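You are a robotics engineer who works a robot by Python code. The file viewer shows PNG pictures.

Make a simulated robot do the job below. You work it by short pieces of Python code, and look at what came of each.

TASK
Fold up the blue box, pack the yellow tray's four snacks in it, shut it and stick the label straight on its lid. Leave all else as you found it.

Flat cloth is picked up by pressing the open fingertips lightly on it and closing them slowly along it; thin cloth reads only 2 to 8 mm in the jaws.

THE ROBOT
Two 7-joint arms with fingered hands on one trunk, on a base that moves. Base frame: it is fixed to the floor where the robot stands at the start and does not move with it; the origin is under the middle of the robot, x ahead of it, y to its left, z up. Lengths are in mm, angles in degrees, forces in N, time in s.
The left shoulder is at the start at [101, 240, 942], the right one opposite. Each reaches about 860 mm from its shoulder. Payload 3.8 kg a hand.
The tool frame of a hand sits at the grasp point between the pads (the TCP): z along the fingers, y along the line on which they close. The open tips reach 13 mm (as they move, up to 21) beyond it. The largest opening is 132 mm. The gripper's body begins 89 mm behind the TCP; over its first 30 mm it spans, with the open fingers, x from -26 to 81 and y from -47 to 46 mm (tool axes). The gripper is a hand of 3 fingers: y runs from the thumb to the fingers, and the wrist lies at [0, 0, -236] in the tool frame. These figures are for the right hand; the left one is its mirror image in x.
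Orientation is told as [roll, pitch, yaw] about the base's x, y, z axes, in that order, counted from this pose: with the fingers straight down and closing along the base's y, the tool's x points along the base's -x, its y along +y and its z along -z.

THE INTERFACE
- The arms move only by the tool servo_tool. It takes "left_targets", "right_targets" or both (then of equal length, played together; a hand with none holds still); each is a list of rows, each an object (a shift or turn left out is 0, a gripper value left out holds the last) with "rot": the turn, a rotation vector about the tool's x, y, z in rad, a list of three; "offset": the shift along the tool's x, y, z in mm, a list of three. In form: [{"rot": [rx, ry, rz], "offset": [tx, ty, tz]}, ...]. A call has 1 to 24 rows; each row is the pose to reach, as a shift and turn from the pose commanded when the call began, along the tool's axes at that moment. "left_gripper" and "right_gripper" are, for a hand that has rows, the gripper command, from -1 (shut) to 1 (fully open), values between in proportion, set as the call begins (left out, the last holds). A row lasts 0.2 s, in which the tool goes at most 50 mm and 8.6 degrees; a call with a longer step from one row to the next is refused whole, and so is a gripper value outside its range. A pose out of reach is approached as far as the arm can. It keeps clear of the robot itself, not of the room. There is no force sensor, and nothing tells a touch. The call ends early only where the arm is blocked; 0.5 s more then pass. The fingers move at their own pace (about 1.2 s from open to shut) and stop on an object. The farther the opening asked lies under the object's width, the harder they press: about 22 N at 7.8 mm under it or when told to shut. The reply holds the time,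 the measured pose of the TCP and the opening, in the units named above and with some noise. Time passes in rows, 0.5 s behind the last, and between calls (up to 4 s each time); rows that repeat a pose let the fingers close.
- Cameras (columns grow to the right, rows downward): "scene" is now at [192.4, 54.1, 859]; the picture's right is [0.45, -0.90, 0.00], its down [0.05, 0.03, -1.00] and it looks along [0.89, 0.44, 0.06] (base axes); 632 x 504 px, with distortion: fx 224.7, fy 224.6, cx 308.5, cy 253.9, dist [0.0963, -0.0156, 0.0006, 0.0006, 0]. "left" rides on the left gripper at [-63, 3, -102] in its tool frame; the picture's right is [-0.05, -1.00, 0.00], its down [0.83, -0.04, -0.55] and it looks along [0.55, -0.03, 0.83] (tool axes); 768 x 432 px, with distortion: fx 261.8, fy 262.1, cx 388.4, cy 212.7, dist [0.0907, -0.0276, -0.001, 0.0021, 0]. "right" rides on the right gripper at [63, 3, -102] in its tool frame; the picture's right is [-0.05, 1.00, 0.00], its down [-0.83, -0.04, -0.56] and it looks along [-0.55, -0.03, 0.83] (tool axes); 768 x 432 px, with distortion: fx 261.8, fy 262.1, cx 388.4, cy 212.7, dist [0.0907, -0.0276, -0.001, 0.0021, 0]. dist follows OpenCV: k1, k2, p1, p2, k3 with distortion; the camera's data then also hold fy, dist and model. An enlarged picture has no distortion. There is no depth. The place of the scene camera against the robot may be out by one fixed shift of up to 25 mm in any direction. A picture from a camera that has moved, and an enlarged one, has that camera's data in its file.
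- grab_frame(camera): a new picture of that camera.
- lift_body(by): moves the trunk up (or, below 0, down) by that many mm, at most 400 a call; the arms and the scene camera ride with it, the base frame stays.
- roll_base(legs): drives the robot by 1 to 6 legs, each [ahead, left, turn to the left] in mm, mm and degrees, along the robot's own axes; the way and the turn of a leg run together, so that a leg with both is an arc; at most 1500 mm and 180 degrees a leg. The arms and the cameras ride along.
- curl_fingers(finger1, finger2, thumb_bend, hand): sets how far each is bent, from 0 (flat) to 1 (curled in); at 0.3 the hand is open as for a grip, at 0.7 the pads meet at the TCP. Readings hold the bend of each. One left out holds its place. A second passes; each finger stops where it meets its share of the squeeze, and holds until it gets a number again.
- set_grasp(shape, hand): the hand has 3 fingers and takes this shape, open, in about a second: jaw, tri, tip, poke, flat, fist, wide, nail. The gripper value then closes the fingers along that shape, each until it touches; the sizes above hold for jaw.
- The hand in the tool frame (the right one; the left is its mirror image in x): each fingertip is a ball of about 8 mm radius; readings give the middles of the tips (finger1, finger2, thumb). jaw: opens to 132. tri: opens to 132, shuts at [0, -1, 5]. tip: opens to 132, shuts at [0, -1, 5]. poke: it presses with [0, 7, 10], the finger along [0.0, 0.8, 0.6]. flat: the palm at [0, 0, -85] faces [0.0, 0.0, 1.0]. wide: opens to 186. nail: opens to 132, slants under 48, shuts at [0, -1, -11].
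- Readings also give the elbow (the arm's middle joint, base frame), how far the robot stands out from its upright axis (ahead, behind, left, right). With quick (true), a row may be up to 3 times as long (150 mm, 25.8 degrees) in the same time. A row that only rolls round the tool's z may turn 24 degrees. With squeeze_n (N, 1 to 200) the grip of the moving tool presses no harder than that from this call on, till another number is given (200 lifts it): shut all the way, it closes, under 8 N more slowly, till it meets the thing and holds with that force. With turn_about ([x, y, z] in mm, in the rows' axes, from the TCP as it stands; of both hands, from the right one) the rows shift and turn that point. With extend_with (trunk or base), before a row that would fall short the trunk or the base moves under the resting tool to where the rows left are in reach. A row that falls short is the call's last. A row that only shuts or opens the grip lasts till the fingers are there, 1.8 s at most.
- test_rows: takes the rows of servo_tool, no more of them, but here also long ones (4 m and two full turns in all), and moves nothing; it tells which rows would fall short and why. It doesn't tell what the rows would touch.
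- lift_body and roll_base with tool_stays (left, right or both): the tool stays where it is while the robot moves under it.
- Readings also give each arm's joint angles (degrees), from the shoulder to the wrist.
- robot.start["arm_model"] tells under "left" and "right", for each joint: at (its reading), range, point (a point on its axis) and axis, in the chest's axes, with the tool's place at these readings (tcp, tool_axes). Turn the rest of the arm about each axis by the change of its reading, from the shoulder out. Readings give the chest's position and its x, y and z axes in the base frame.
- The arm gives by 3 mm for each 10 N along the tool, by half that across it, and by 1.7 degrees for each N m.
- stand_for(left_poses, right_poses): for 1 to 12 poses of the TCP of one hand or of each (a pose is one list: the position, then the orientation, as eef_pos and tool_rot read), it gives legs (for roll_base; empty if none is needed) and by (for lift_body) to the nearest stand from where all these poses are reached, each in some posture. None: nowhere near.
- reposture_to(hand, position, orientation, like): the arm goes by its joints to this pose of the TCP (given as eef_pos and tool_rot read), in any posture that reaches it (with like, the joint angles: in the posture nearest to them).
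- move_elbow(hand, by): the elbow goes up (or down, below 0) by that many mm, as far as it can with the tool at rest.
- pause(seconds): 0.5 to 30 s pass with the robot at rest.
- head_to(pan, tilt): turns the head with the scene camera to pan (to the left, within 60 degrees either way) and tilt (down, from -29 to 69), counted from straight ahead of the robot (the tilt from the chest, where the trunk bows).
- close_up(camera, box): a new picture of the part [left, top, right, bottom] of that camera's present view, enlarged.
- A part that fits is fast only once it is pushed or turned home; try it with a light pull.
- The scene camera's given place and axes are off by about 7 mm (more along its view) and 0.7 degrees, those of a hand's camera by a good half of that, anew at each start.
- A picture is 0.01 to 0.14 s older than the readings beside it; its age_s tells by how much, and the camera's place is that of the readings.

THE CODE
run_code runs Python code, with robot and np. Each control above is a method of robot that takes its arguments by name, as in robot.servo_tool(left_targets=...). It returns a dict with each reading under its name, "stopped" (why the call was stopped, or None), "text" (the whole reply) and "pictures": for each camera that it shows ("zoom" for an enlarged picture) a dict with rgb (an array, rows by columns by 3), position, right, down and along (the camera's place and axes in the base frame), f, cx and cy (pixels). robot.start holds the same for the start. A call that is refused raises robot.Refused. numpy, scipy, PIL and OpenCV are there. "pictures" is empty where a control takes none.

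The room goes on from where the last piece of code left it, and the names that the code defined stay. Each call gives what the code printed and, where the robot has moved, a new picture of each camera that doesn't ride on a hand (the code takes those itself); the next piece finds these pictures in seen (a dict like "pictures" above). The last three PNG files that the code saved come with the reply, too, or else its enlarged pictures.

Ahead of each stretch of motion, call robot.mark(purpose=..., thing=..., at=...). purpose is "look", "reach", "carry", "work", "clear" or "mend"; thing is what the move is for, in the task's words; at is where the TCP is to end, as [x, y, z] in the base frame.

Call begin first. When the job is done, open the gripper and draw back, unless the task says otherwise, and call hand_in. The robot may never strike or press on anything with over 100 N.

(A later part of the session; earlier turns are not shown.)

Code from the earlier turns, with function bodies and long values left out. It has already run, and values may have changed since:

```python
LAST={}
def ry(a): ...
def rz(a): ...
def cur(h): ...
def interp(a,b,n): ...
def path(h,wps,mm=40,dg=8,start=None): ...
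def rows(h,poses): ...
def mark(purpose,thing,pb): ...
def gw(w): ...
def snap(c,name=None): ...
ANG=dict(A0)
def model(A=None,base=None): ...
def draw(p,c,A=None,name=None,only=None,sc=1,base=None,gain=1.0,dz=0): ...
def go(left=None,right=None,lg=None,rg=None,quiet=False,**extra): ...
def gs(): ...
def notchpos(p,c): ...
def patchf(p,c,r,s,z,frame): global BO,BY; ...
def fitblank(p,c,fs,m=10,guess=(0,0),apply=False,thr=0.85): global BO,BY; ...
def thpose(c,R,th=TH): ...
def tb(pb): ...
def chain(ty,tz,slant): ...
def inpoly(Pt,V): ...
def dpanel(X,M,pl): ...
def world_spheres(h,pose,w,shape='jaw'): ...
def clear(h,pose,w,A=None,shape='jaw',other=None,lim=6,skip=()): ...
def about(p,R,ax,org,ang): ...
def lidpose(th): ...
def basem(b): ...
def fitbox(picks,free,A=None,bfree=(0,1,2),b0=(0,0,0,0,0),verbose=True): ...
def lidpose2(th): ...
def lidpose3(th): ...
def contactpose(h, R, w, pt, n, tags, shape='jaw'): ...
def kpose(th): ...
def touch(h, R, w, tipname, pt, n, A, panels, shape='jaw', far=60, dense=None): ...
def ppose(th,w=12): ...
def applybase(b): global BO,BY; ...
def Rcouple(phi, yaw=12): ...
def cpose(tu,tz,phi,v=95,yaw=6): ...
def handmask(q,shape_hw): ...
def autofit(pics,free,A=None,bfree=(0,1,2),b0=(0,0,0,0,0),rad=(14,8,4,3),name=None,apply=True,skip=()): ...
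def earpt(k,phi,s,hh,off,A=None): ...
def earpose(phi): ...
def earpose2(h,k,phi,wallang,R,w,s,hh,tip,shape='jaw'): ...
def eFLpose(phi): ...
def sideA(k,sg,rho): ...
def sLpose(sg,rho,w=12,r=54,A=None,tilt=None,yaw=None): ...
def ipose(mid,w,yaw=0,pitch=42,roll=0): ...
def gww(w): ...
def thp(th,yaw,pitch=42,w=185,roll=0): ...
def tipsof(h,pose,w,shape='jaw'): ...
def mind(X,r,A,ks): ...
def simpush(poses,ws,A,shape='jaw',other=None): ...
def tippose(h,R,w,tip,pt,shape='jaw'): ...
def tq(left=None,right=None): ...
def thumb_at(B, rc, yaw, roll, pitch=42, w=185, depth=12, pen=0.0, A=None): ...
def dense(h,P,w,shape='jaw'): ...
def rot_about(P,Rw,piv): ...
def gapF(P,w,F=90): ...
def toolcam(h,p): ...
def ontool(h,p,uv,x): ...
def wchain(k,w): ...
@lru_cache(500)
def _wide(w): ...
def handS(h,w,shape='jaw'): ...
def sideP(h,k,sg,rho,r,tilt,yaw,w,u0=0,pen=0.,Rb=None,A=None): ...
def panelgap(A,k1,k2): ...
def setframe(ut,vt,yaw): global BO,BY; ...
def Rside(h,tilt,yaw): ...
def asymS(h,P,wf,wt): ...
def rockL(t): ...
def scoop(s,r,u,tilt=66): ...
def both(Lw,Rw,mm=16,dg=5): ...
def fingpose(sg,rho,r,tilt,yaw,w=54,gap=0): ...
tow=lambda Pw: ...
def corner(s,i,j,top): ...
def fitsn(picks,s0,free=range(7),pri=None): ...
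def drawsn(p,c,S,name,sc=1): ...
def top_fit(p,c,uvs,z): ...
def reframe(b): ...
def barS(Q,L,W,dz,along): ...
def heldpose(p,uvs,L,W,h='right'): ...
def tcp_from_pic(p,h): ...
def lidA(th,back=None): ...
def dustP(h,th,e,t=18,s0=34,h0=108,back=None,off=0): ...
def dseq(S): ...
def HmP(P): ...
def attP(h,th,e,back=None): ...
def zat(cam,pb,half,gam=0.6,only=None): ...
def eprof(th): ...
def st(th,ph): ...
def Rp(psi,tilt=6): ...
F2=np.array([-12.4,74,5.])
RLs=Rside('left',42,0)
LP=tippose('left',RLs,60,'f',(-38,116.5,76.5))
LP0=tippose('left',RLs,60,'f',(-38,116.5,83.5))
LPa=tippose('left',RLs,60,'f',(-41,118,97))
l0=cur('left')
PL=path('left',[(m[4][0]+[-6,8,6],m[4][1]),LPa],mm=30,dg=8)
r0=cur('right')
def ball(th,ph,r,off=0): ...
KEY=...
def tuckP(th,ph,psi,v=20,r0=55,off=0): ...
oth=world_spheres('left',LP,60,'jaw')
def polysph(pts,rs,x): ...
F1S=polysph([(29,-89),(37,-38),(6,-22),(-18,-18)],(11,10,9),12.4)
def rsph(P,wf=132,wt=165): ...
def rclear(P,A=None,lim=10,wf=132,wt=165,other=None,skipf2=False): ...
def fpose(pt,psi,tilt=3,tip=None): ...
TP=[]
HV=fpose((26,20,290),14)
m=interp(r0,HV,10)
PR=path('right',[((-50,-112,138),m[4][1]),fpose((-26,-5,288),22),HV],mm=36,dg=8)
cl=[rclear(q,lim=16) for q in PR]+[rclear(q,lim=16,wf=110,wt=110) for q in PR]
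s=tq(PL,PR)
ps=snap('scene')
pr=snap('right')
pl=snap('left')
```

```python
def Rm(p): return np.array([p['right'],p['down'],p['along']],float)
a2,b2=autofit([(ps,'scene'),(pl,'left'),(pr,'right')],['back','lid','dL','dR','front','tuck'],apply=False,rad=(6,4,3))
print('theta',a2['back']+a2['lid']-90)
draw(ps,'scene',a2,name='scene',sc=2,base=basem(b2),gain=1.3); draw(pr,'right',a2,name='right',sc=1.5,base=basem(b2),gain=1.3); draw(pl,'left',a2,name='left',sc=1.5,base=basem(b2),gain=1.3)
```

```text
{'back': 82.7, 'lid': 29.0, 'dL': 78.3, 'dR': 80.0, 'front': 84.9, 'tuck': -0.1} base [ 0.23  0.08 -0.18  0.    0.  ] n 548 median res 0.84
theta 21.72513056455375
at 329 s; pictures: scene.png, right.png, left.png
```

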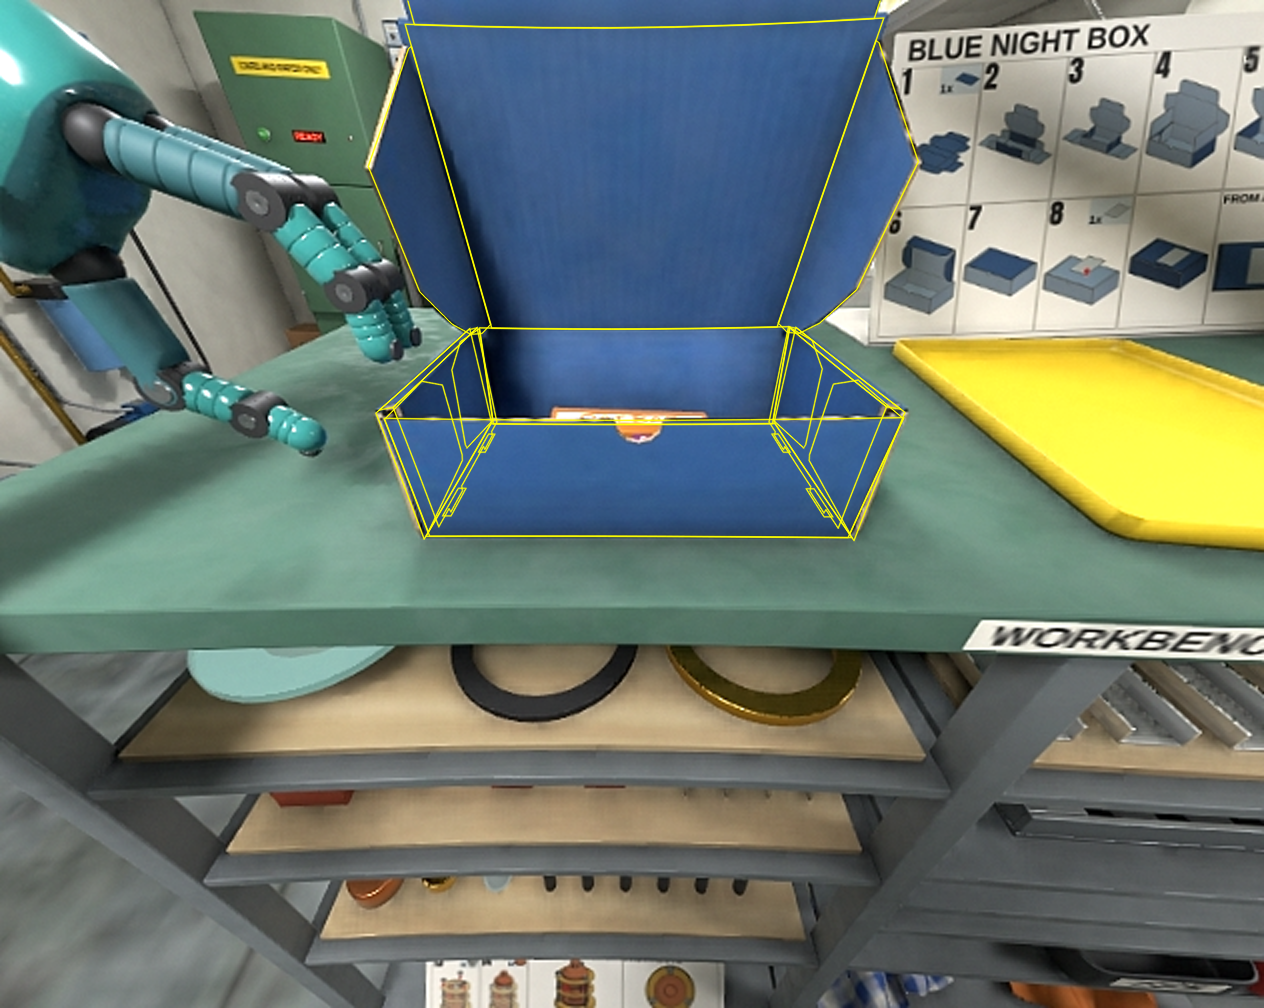

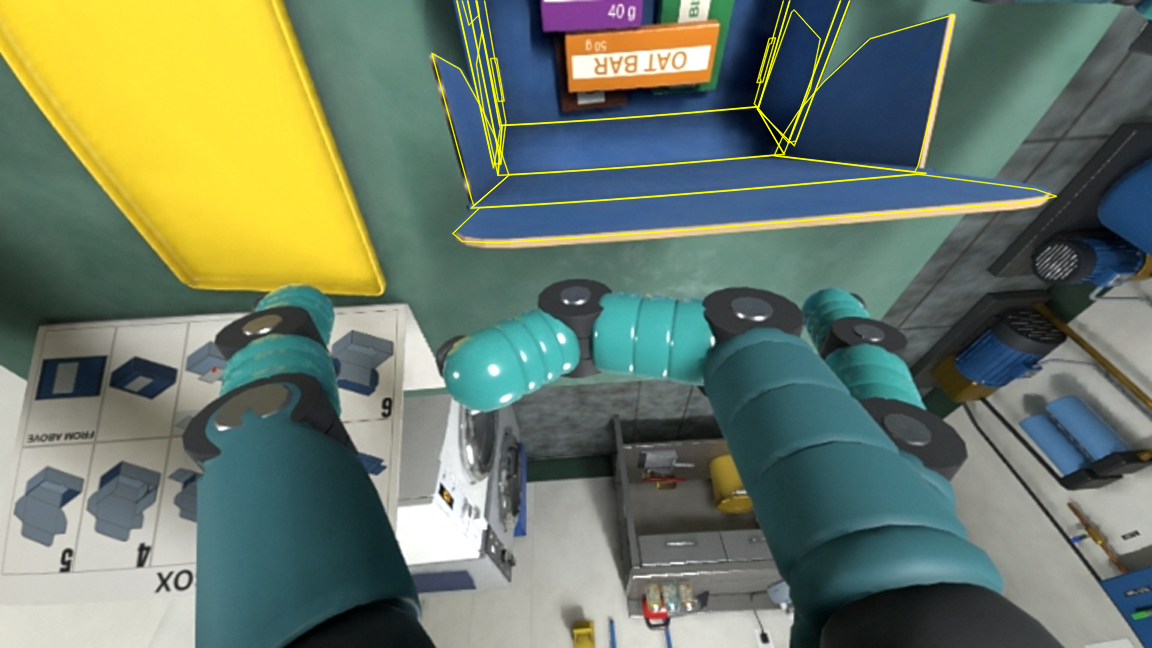

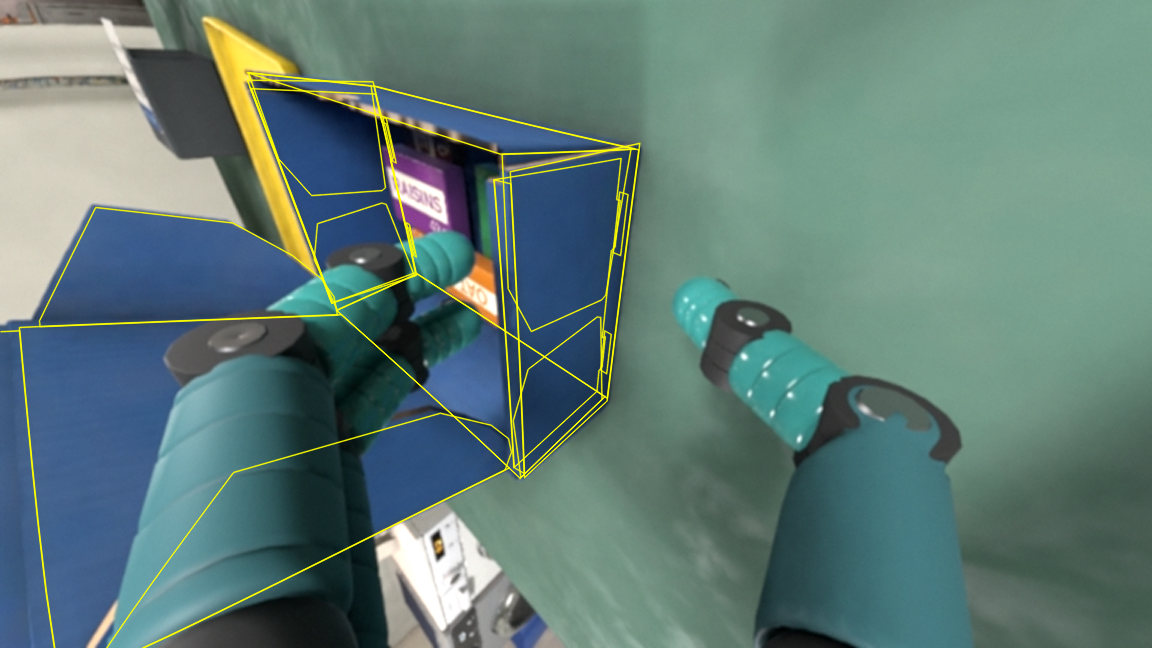

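```python
F2=np.array([-11.8,74.1,4.5])
def keyseq(K,step=12):
    out=[];prev=None
    for a_,b_ in zip(K[:-1],K[1:]):
        d=np.linalg.norm(tuckP(*a_)[0][0]-tuckP(*b_)[0][0]); n=max(1,int(round(d/step)))
        out+=[tuckP(*(np.array(a_)+(np.array(b_)-np.array(a_))*k/n))[0] for k in range(1,n+1)]
    return out
pre=tuckP(21.6,0,15,off=7)[0]
PR1=path('right',[(pre[0]+[3,0,8],pre[1]),pre],mm=11)
PL1=[LP0,(LP0[0]+[0,0,-3.5],RLs),LP]
PR2=[tuckP(*KEY[0])[0]]+keyseq(KEY[:5])
print(len(PR1),len(PR2),[(q[0]+q[1]@F2).round().tolist() for q in PR1+PR2])
s=tq(PL1,PR1+PR2); print(s); assert 'every row' in s
mark('work','lid and its tuck flap',PR2[-1][0])
go(PL1,PR1+PR2)
ANG.update(st(45,36))
ps=snap('scene'); pr=snap('right'); pl=snap('left')
draw(ps,'scene',name='scene',sc=2,gain=1.5); draw(pr,'right',name='right',sc=1.5,gain=1.3); draw(pl,'left',name='left',sc=1.5,gain=1.3)
```

```text
3 10 [[26.0, 20.0, 282.0], [27.0, 20.0, 273.0], [24.0, 20.0, 265.0], [18.0, 20.0, 262.0], [5.0, 20.0, 256.0], [-6.0, 20.0, 249.0], [-15.0, 20.0, 242.0], [-24.0, 20.0, 235.0], [-33.0, 20.0, 229.0], [-41.0, 20.0, 221.0], [-50.0, 20.0, 212.0], [-58.0, 20.0, 202.0], [-66.0, 20.0, 192.0]]
every row is in reach
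left meas [-37.82 146.72  57.7 ] err [ 0.18 -1.16  3.13] rot err [-0.7  -0.2  -0.05] w 60.3 bend [0.52, 0.52, 0.52] q [  40.   27.    0.   95.   74. -106.  -55.]
    tips [[-49.7, 114.9, 79.2], [-25.8, 115.3, 79.8], [-37.8, 172.6, 28.8]]
right meas [-77.77 -54.07 188.  ] err [-0.99  0.17 -0.25] rot err [ 0.   -0.1   0.05] w 63.6 bend [1.0, 0.3, 0.25] q [ 92.  47. -58. 119.  78. -98.  -2.]
    tips [[-105.2, -78.9, 223.0], [-67.1, 20.2, 191.9], [-76.5, -142.1, 185.1]]
at 333 s; pictures: scene, scene.png, right.png, left.png
```

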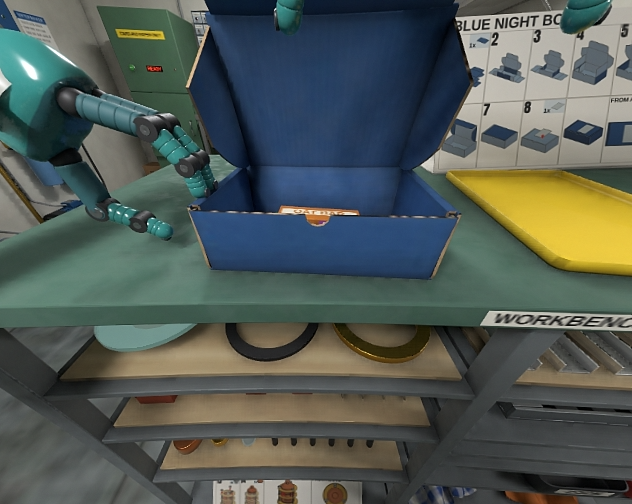

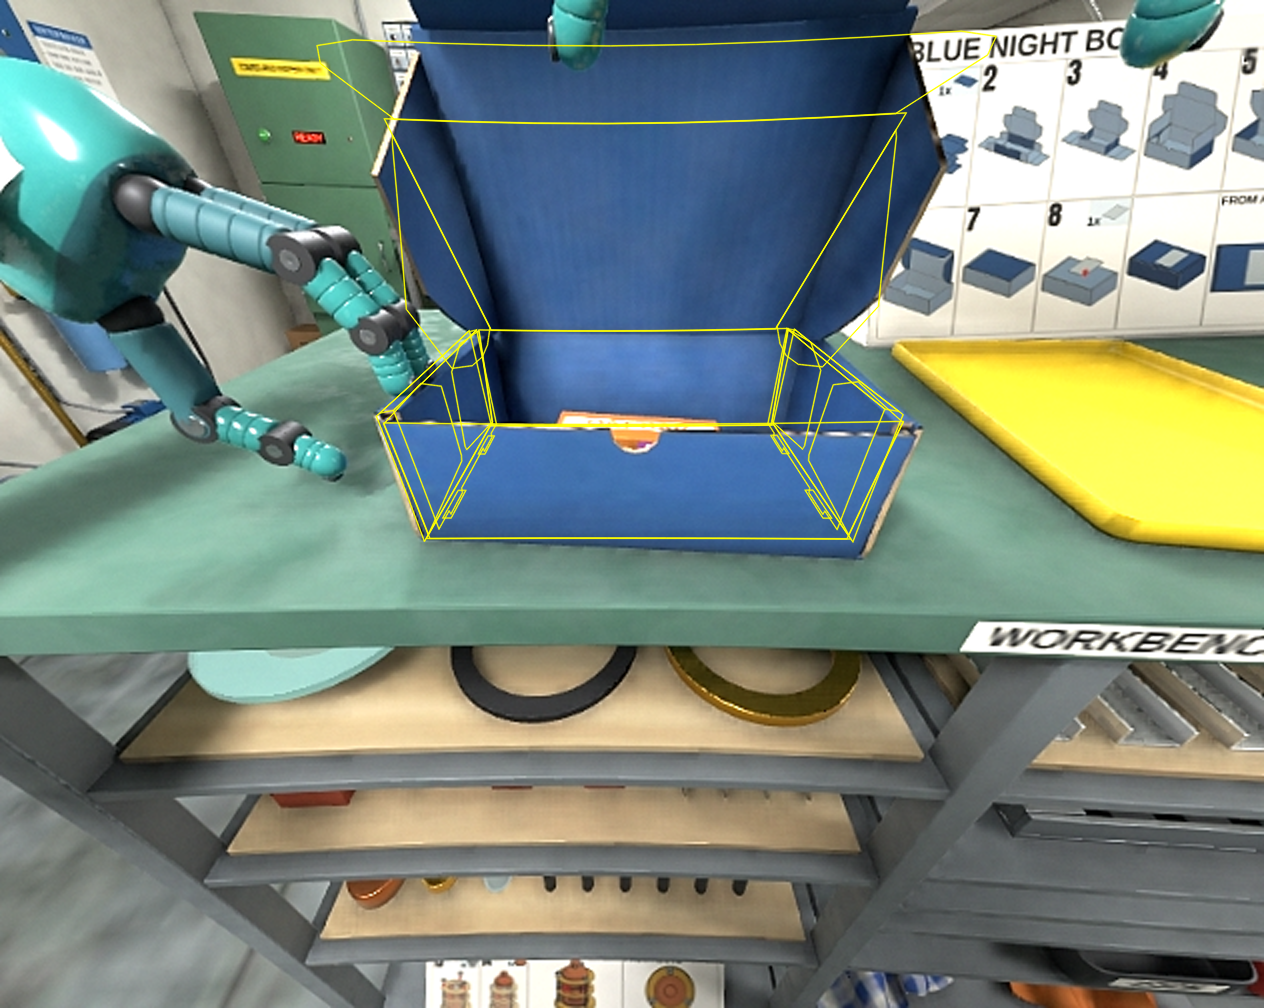

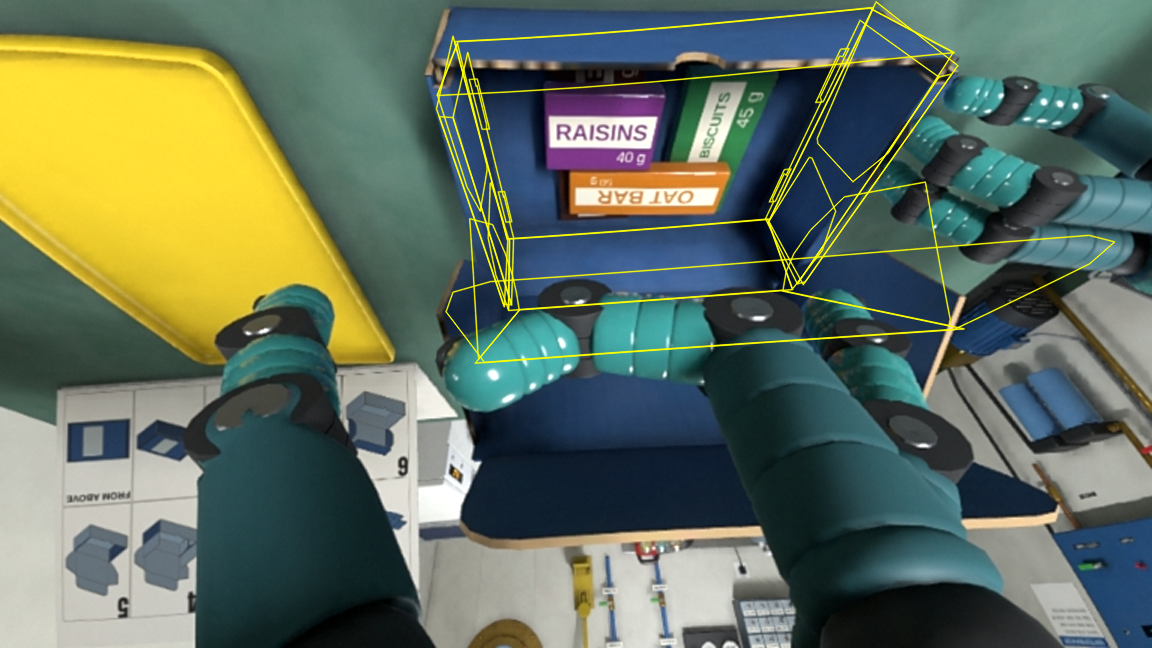

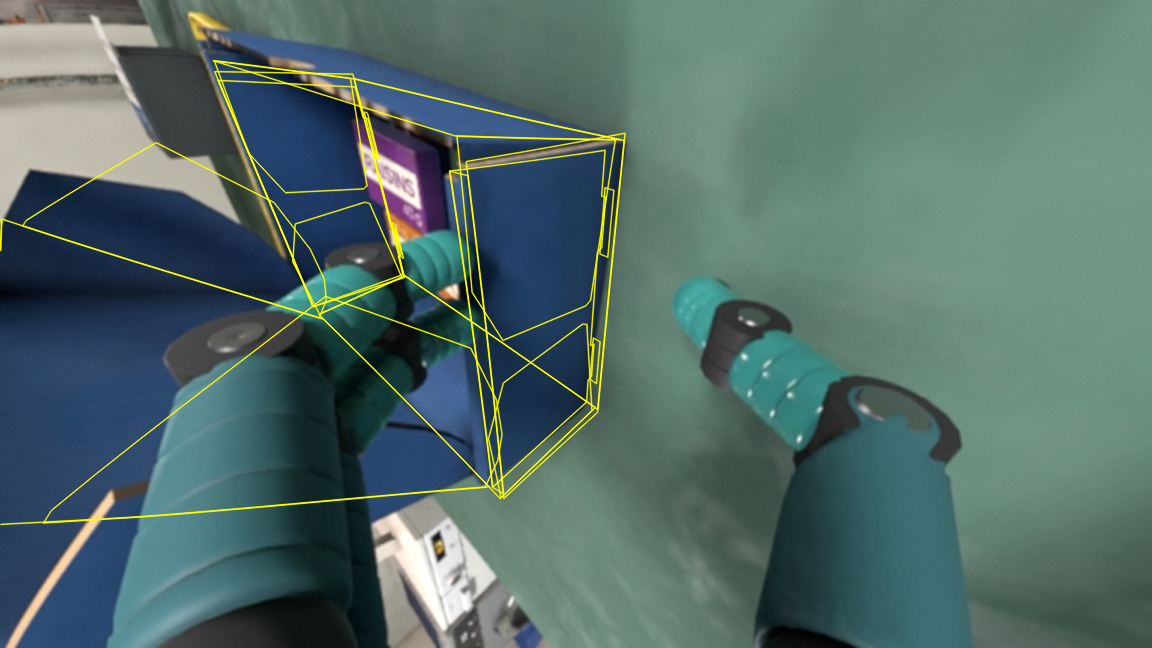

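```python
a2,b2=autofit([(ps,'scene'),(pl,'left'),(pr,'right')],['back','lid','dL','dR','front','tuck'],A={**st(22,30),'dL':79,'dR':79},b0=(-9,-2,-4.5,0,0),apply=False,rad=(16,10,6,4,3))
print('theta',a2['back']+a2['lid']-90)
draw(ps,'scene',a2,name='scene',sc=2,base=basem(b2),gain=1.3); draw(pr,'right',a2,name='right',sc=1.5,base=basem(b2),gain=1.3); draw(pl,'left',a2,name='left',sc=1.5,base=basem(b2),gain=1.3)
```

```text
{'back': 83.8, 'lid': 28.2, 'dL': 77.4, 'dR': 80.4, 'front': 85.3, 'tuck': 32.4} base [-7.03 -4.29 -4.04  0.    0.  ] n 543 median res 1.06
theta 21.955302176769038
at 333 s; pictures: scene.png, right.png, left.png
```

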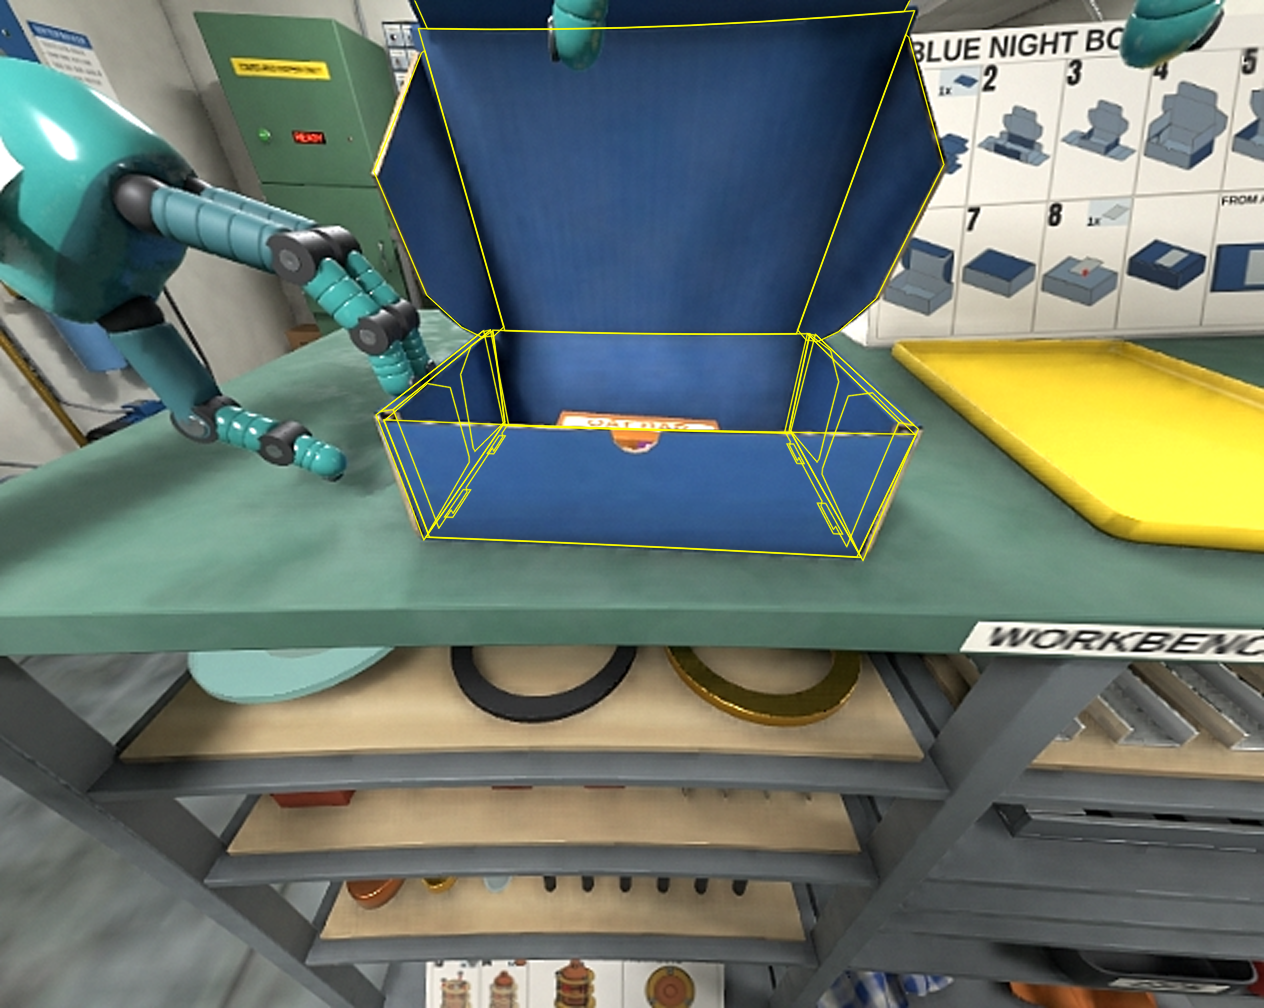

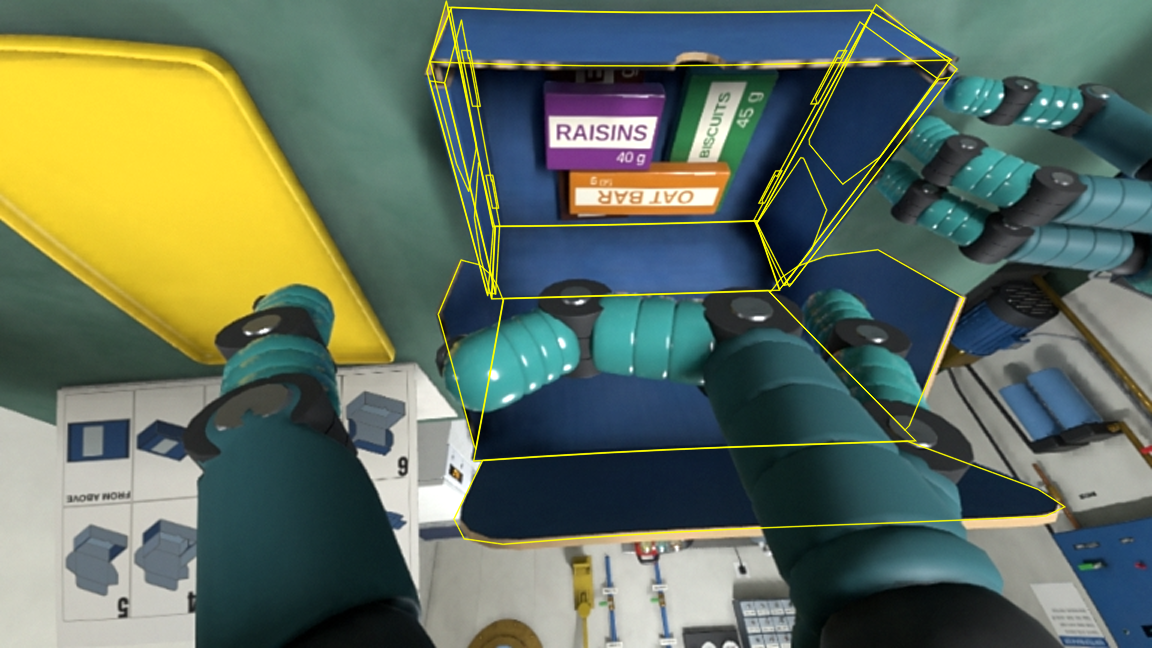

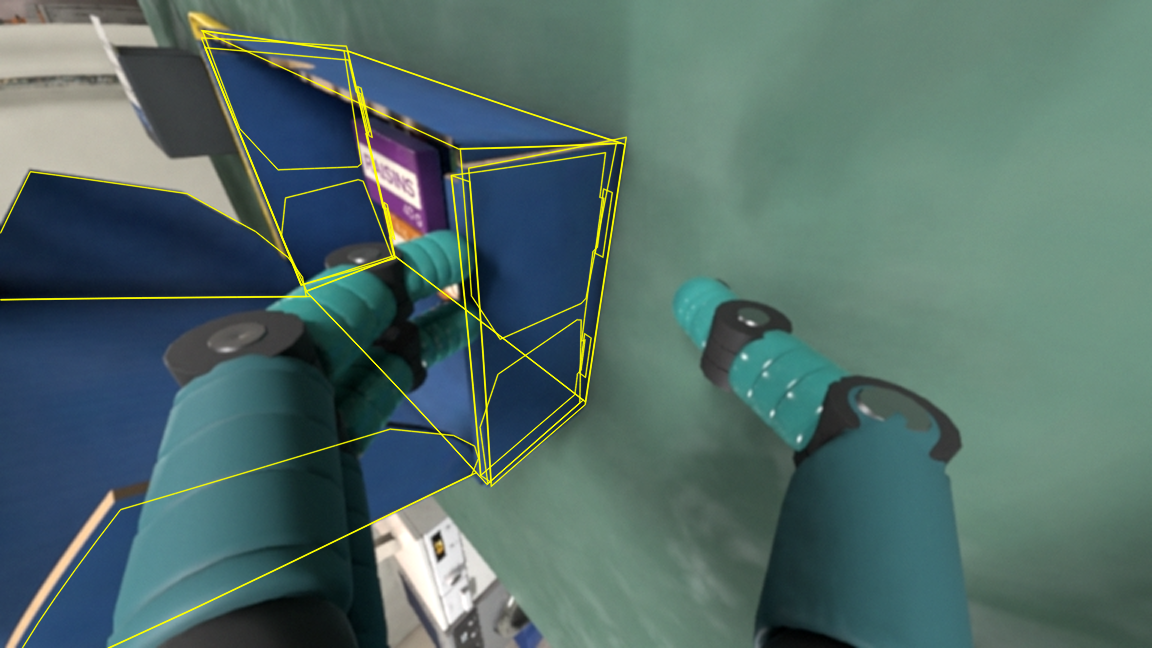

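```python
reframe(b2); ANG.update(a2); ANG['back']=83.0; ANG.update(lidA(22)); ANG['dL']=78.5; ANG['dR']=80
F1S=polysph([(29,-89),(32,-37),(0,-27),(-22,-44)],(11,10,9),12.4)
T_,S0_,H0_=28,36,100
def lp(th,e,off=0): return dustP('left',th,e,t=T_,s0=S0_,h0=H0_,off=off)[0]
def rflap(th,e,off=0,s=43,h=98,psi=None):
    M=model({**lidA(th),'dR':e})['dR'][0]; hd=model(lidA(th))['lid'][0][:3,0]
    return fpose(M[:3,3]+M[:3,0]*s+hd*h-M[:3,2]*(10+off),np.interp(th,[22,55],[22,34]) if psi is None else psi,15)
for th,e in [(22,79),(24,92),(35,94),(45,94),(55,93)]:
    A={**lidA(th),'dL':e,'dR':e}; l=lp(th,e); r=rflap(th,e)
    print(th,l[0].round(),clear('left',l,2,A,skip=('dL',),lim=12),(r[0]+r[1]@F2).round(),rclear(r,A,lim=8))
A={**lidA(55),'dL':88.6,'dR':88.6,'tuck':38}
for off in (0,15,30,45): print(off,clear('left',lp(55,90,off),32,A,lim=12))
l0=cur('left'); LWa=lp(22,78.5,42); m=interp(l0,LWa,10)
PL=path('left',[(l0[0]+[0,2,14],l0[1],8),((-52,128,125),m[4][1]),((-45,116,170),m[8][1]),LWa],mm=28,dg=8)
for q in PL: print(q[0].round(),clear('left',q,60,lim=10),clear('left',q,36,lim=10))
r0=cur('right'); RWa=rflap(22,80,9)
PR=path('right',[fpose((-58,-95,172),22,9),fpose((-30,-136,157),22,13),RWa],mm=26)
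print([rclear(q,lim=10) for q in PR])
Ls=[lp(22,78.5)]+[lp(th,93) for th in (24,32,40,48,55)]+[lp(55,90,45)]; Rs=[rflap(22,80)]+[rflap(th,93) for th in (24,32,40,48,55)]
print(len(PL),len(PR),tq(left=PL+Ls),'|',tq(right=PR+Rs))
```

```text
box in table frame [-59.1  -54.76   0.  ] -3.7
22 [  8. 111. 155.] {} [   8. -122.  148.] {'dR:f2': 3, 'dR:f2_tip': 1}
24 [  5. 103. 152.] {} [   3. -112.  144.] {'dR:f2': 3, 'dR:f2_tip': 1}
35 [ -9. 101. 136.] {} [ -10. -111.  128.] {'dR:f2': 3, 'dR:f2_tip': 1}
45 [-18. 101. 119.] {} [ -18. -111.  111.] {'dR:f2': 3, 'dR:f2_tip': 1}
55 [-25. 102. 101.] {} [ -23. -112.   93.] {'dR:f2': 3, 'dR:f2_tip': 1}
0 {'front:f1': 11}
15 {}
30 {}
45 {}
[-42. 151.  62.] {'eFL:f1_tip': 3, 'eFL:f2_tip': 5, 'sL:f1_tip': 2, 'sL:f2_tip': 2, 'r1L:f1_tip': 0, 'r1L:f2_tip': 1, 'r2L:f1_tip': 2, 'r2L:f2_tip': 3} {'eFL:f1_tip': 5, 'eFL:f2_tip': 7, 'sL:f1_tip': 0, 'sL:f2_tip': 2, 'r1L:f1_tip': 1, 'r1L:f2_tip': 3, 'r2L:f1_tip': 6, 'r2L:f2_tip': 8}
[-42. 152.  69.] {'sL:f1_tip': 9, 'sL:f2_tip': 9, 'r1L:f1_tip': 8, 'r1L:f2_tip': 8, 'r2L:f1_tip': 9, 'r2L:f2_tip': 10} {'eFL:f1_tip': 9, 'sL:f1_tip': 5, 'sL:f2_tip': 6, 'r1L:f1_tip': 5, 'r1L:f2_tip': 6, 'r2L:f1_tip': 9}
[-44. 147.  80.] {} {'r1L:f1_tip': 9}
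[-46. 142.  91.] {} {}
[-48. 137. 102.] {} {}
[-50. 133. 114.] {} {}
[-52. 128. 125.] {} {}
[-50. 125. 136.] {} {}
[-48. 122. 148.] {} {}
[-47. 119. 159.] {} {}
[-45. 116. 170.] {} {}
[-23. 116. 182.] {} {}
[{}, {}, {}, {}, {}, {}, {}, {}, {'dR:f2_tip': 10}, {'dR:f2_tip': 10}]
12 10 every row is in reach | every row is in reach
at 333 s; pictures: scene
```

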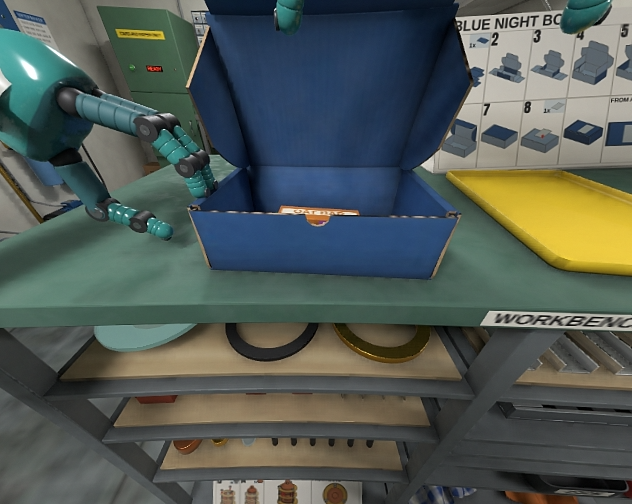

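```python
mark('mend','dust flaps of the lid',LWa[0])
go(PL,PR)
ps=snap('scene'); pr=snap('right'); pl=snap('left')
a2,b2=autofit([(ps,'scene'),(pl,'left'),(pr,'right')],['back','lid','dL','dR','front','tuck'],apply=False,rad=(6,4,3))
print('theta',a2['back']+a2['lid']-90)
draw(ps,'scene',a2,name='scene',sc=2,base=basem(b2),gain=1.3); draw(pr,'right',a2,name='right',sc=1.5,base=basem(b2),gain=1.3); draw(pl,'left',a2,name='left',sc=1.5,base=basem(b2),gain=1.3)
```

```text
left meas [-23.95 115.59 181.2 ] err [-0.62  0.04 -0.95] rot err [ 0.07 -0.01  0.16] w 59.6 bend [0.52, 0.52, 0.52] q [  58.   42.  -33.  133.   34. -103.  -38.]
    tips [[-33.9, 79.9, 165.7], [-19.4, 75.8, 184.2], [-14.2, 153.1, 181.7]]
right meas [   4.63 -202.96  130.5 ] err [ 0.72 -0.04 -0.03] rot err [-0.09  0.1   0.25] w 63.6 bend [1.0, 0.3, 0.25] q [ 68.  73. -50. 116.  80. -73. -30.]
    tips [[-20.3, -236.1, 160.0], [9.3, -130.2, 148.6], [13.0, -288.4, 110.8]]
{'back': 76.5, 'lid': 36.3, 'dL': 70.0, 'dR': 79.8, 'front': 85.6, 'tuck': 17.9} base [-1.42  0.99 -0.07  0.    0.  ] n 313 median res 0.87
theta 22.87693457154397
at 336 s; pictures: scene, scene.png, right.png, left.png
```

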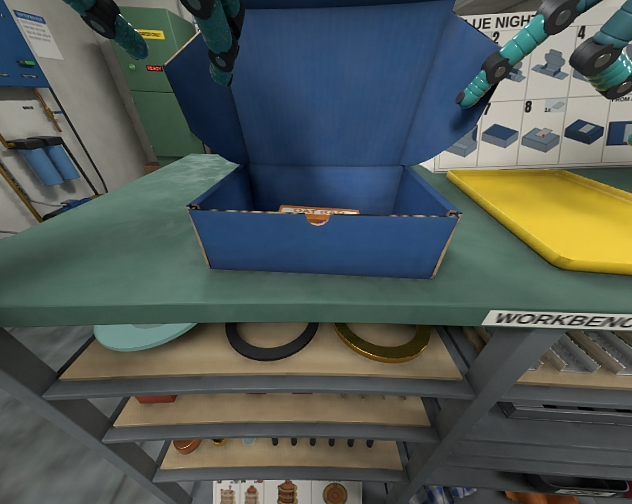

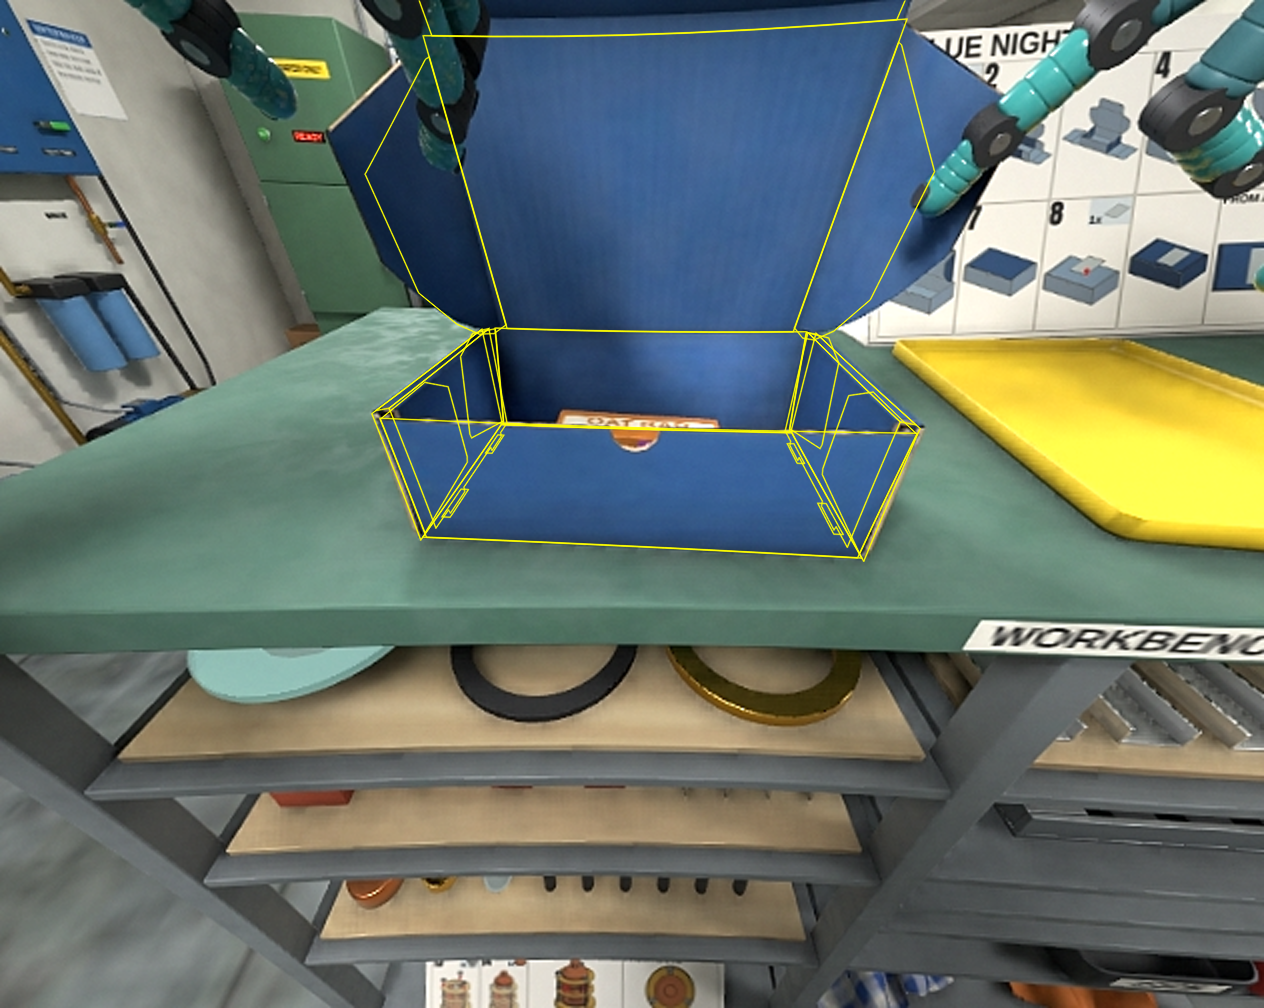

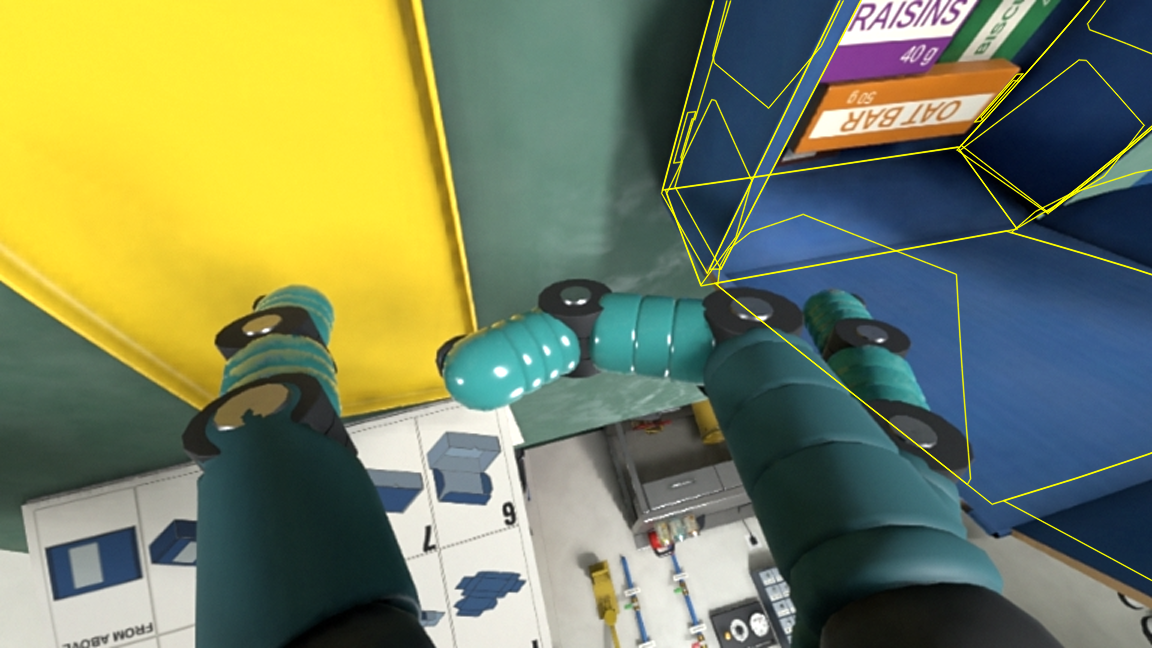

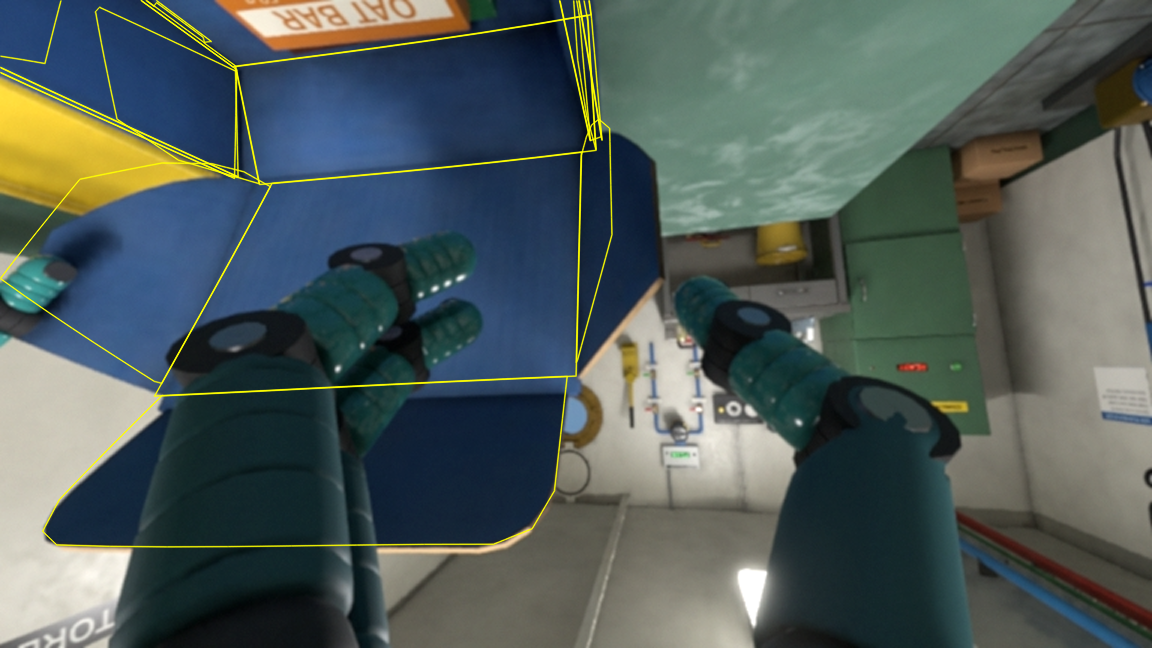

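```python
a2,b2=autofit([(ps,'scene'),(pl,'left'),(pr,'right')],['back','lid','dL','dR','front','tuck'],A={**lidA(17),'dL':48,'dR':45,'tuck':32},apply=False,rad=(14,8,4,3))
print('theta',a2['back']+a2['lid']-90)
draw(ps,'scene',a2,name='scene',sc=2,base=basem(b2),gain=1.3); draw(pr,'right',a2,name='right',sc=1.5,base=basem(b2),gain=1.3); draw(pl,'left',a2,name='left',sc=1.5,base=basem(b2),gain=1.3)
```

```text
{'back': 82.5, 'lid': 24.7, 'dL': 52.5, 'dR': 41.7, 'front': 84.7, 'tuck': 30.8} base [-1.38  0.65  0.08  0.    0.  ] n 408 median res 0.83
theta 17.165763741874073
at 336 s; pictures: scene.png, right.png, left.png
```

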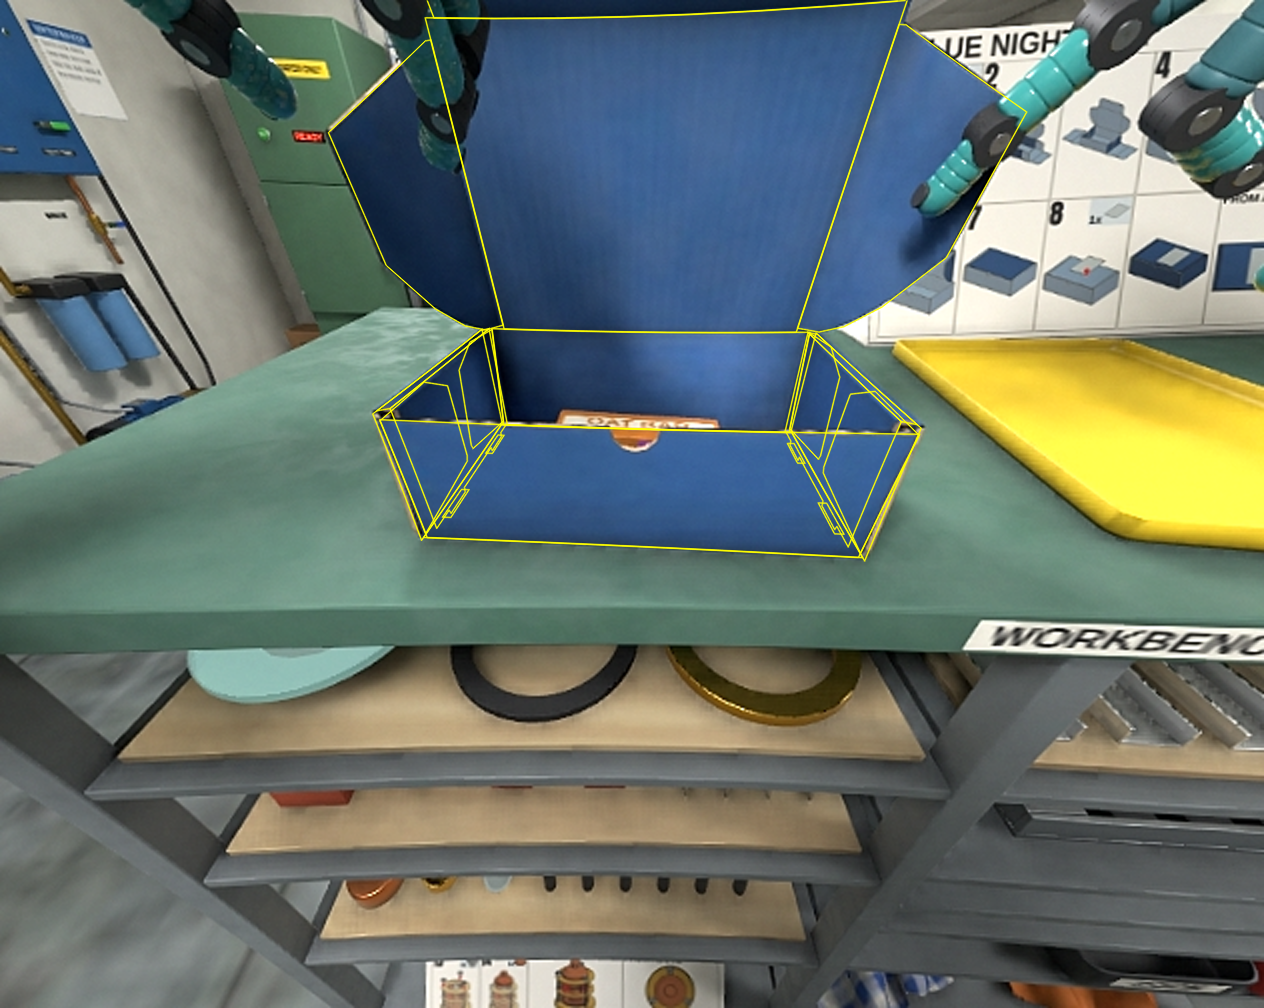

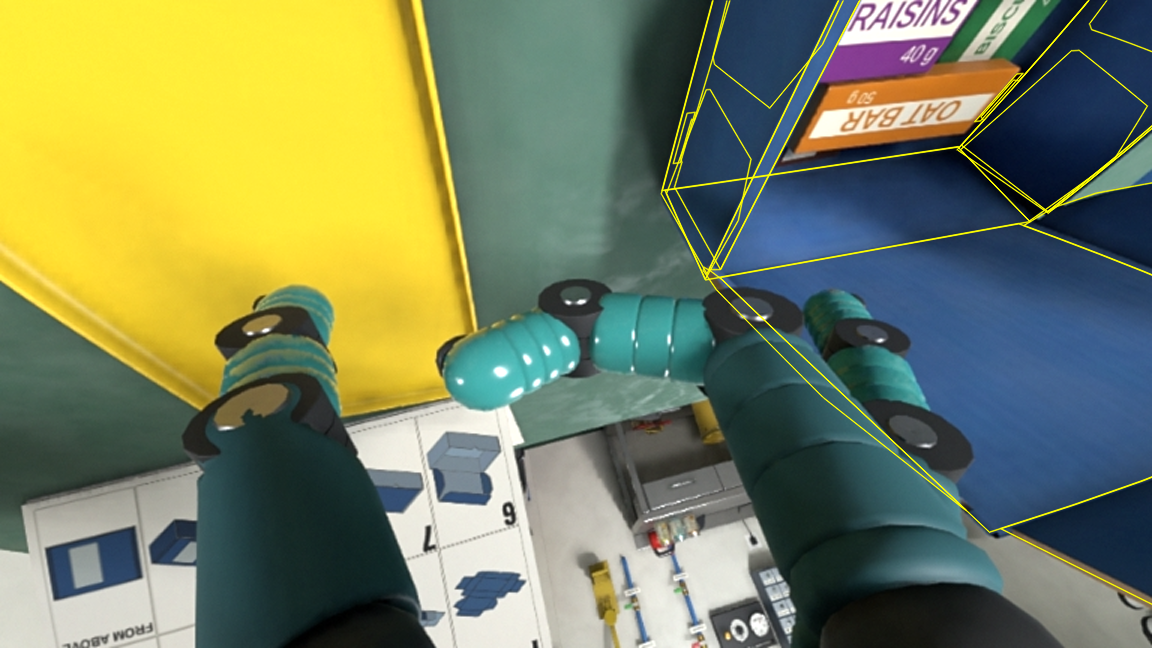

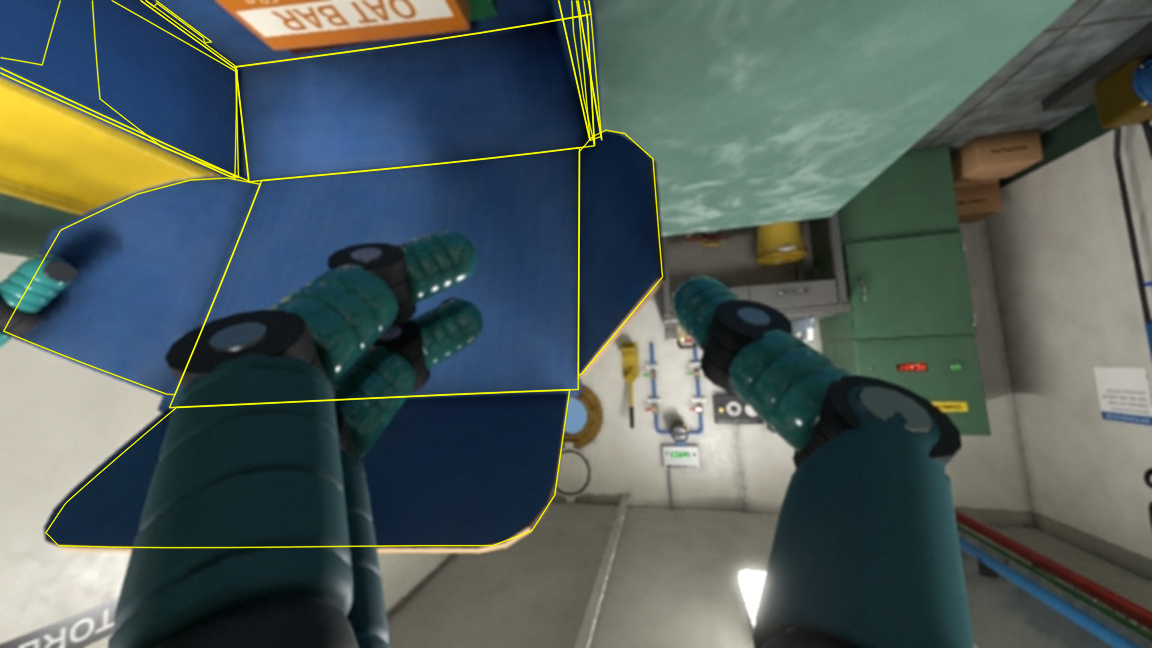

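```python
reframe(b2); ANG.update(a2); ANG['back']=82.7; ANG.update(lidA(17.2))
A1={**lidA(19.5),'dL':53,'dR':52}; A2={**lidA(21.5),'dL':58,'dR':58}
def rflap(th,e,off=0,s=46,h=98,psi=None):
    M=model({**lidA(th),'dR':e})['dR'][0]; hd=model(lidA(th))['lid'][0][:3,0]
    return fpose(M[:3,3]+M[:3,0]*s+hd*h-M[:3,2]*(10+off),np.interp(th,[22,55],[22,34]) if psi is None else psi,15)
r0=cur('right'); print(rclear(r0,lim=10))
RWa=rflap(17.5,48,8); print((RWa[0]+RWa[1]@F2))
PR=path('right',[fpose((-12,-138,144),22,15),fpose((-6,-170,148),22,15),fpose((24,-170,156),22,15),RWa],mm=18)
for q in PR: print((q[0]+q[1]@F2).round(),rclear(q,lim=10),rclear(q,A1,lim=10),rclear(q,A2,lim=10))
l0=cur('left'); LG=lp(18.5,53)
PL=path('left',[lp(18.5,53,40),(LG[0],LG[1],11)],mm=14,dg=6)
for q in PL: print(q[0].round(),clear('left',q,44,lim=10),clear('left',q,44,A2,lim=10))
print(len(PL),len(PR),tq(PL,PR))
```

```text
box in table frame [-60.43 -54.02   0.  ] -3.6
{'dR:f2': 0, 'dR:f2_tip': 4}
[  32.   -148.16  159.23]
[  -1. -134.  146.] {'dR:f2': 8} {'dR:f2': -5, 'dR:f2_tip': -4} {'dR:f2': -8, 'dR:f2_tip': -9}
[ -12. -138.  144.] {} {'dR:f2': 6, 'dR:f2_tip': 6} {'dR:f2': 1, 'dR:f2_tip': 0}
[  -9. -154.  146.] {} {'dR:f2_tip': 8} {'dR:f2_tip': 8}
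[  -6. -170.  148.] {} {} {}
[   9. -170.  152.] {} {} {}
[  24. -170.  156.] {} {} {}
[  28. -159.  158.] {'dR:f2': 7, 'dR:f2_tip': 7} {} {}
[  32. -148.  159.] {'dR:f2': 3, 'dR:f2_tip': 3} {} {}
[-18. 120. 184.] {'dL:th_tip': 7} {}
[-15. 124. 185.] {'dL:th_tip': 9} {}
[-12. 129. 187.] {} {}
[ -8. 134. 189.] {} {}
[ -5. 138. 190.] {} {}
[  2. 135. 183.] {} {}
[  8. 133. 176.] {} {}
[ 14. 130. 169.] {} {}
[ 21. 127. 162.] {} {}
9 8 every row is in reach
at 336 s; pictures: scene
```

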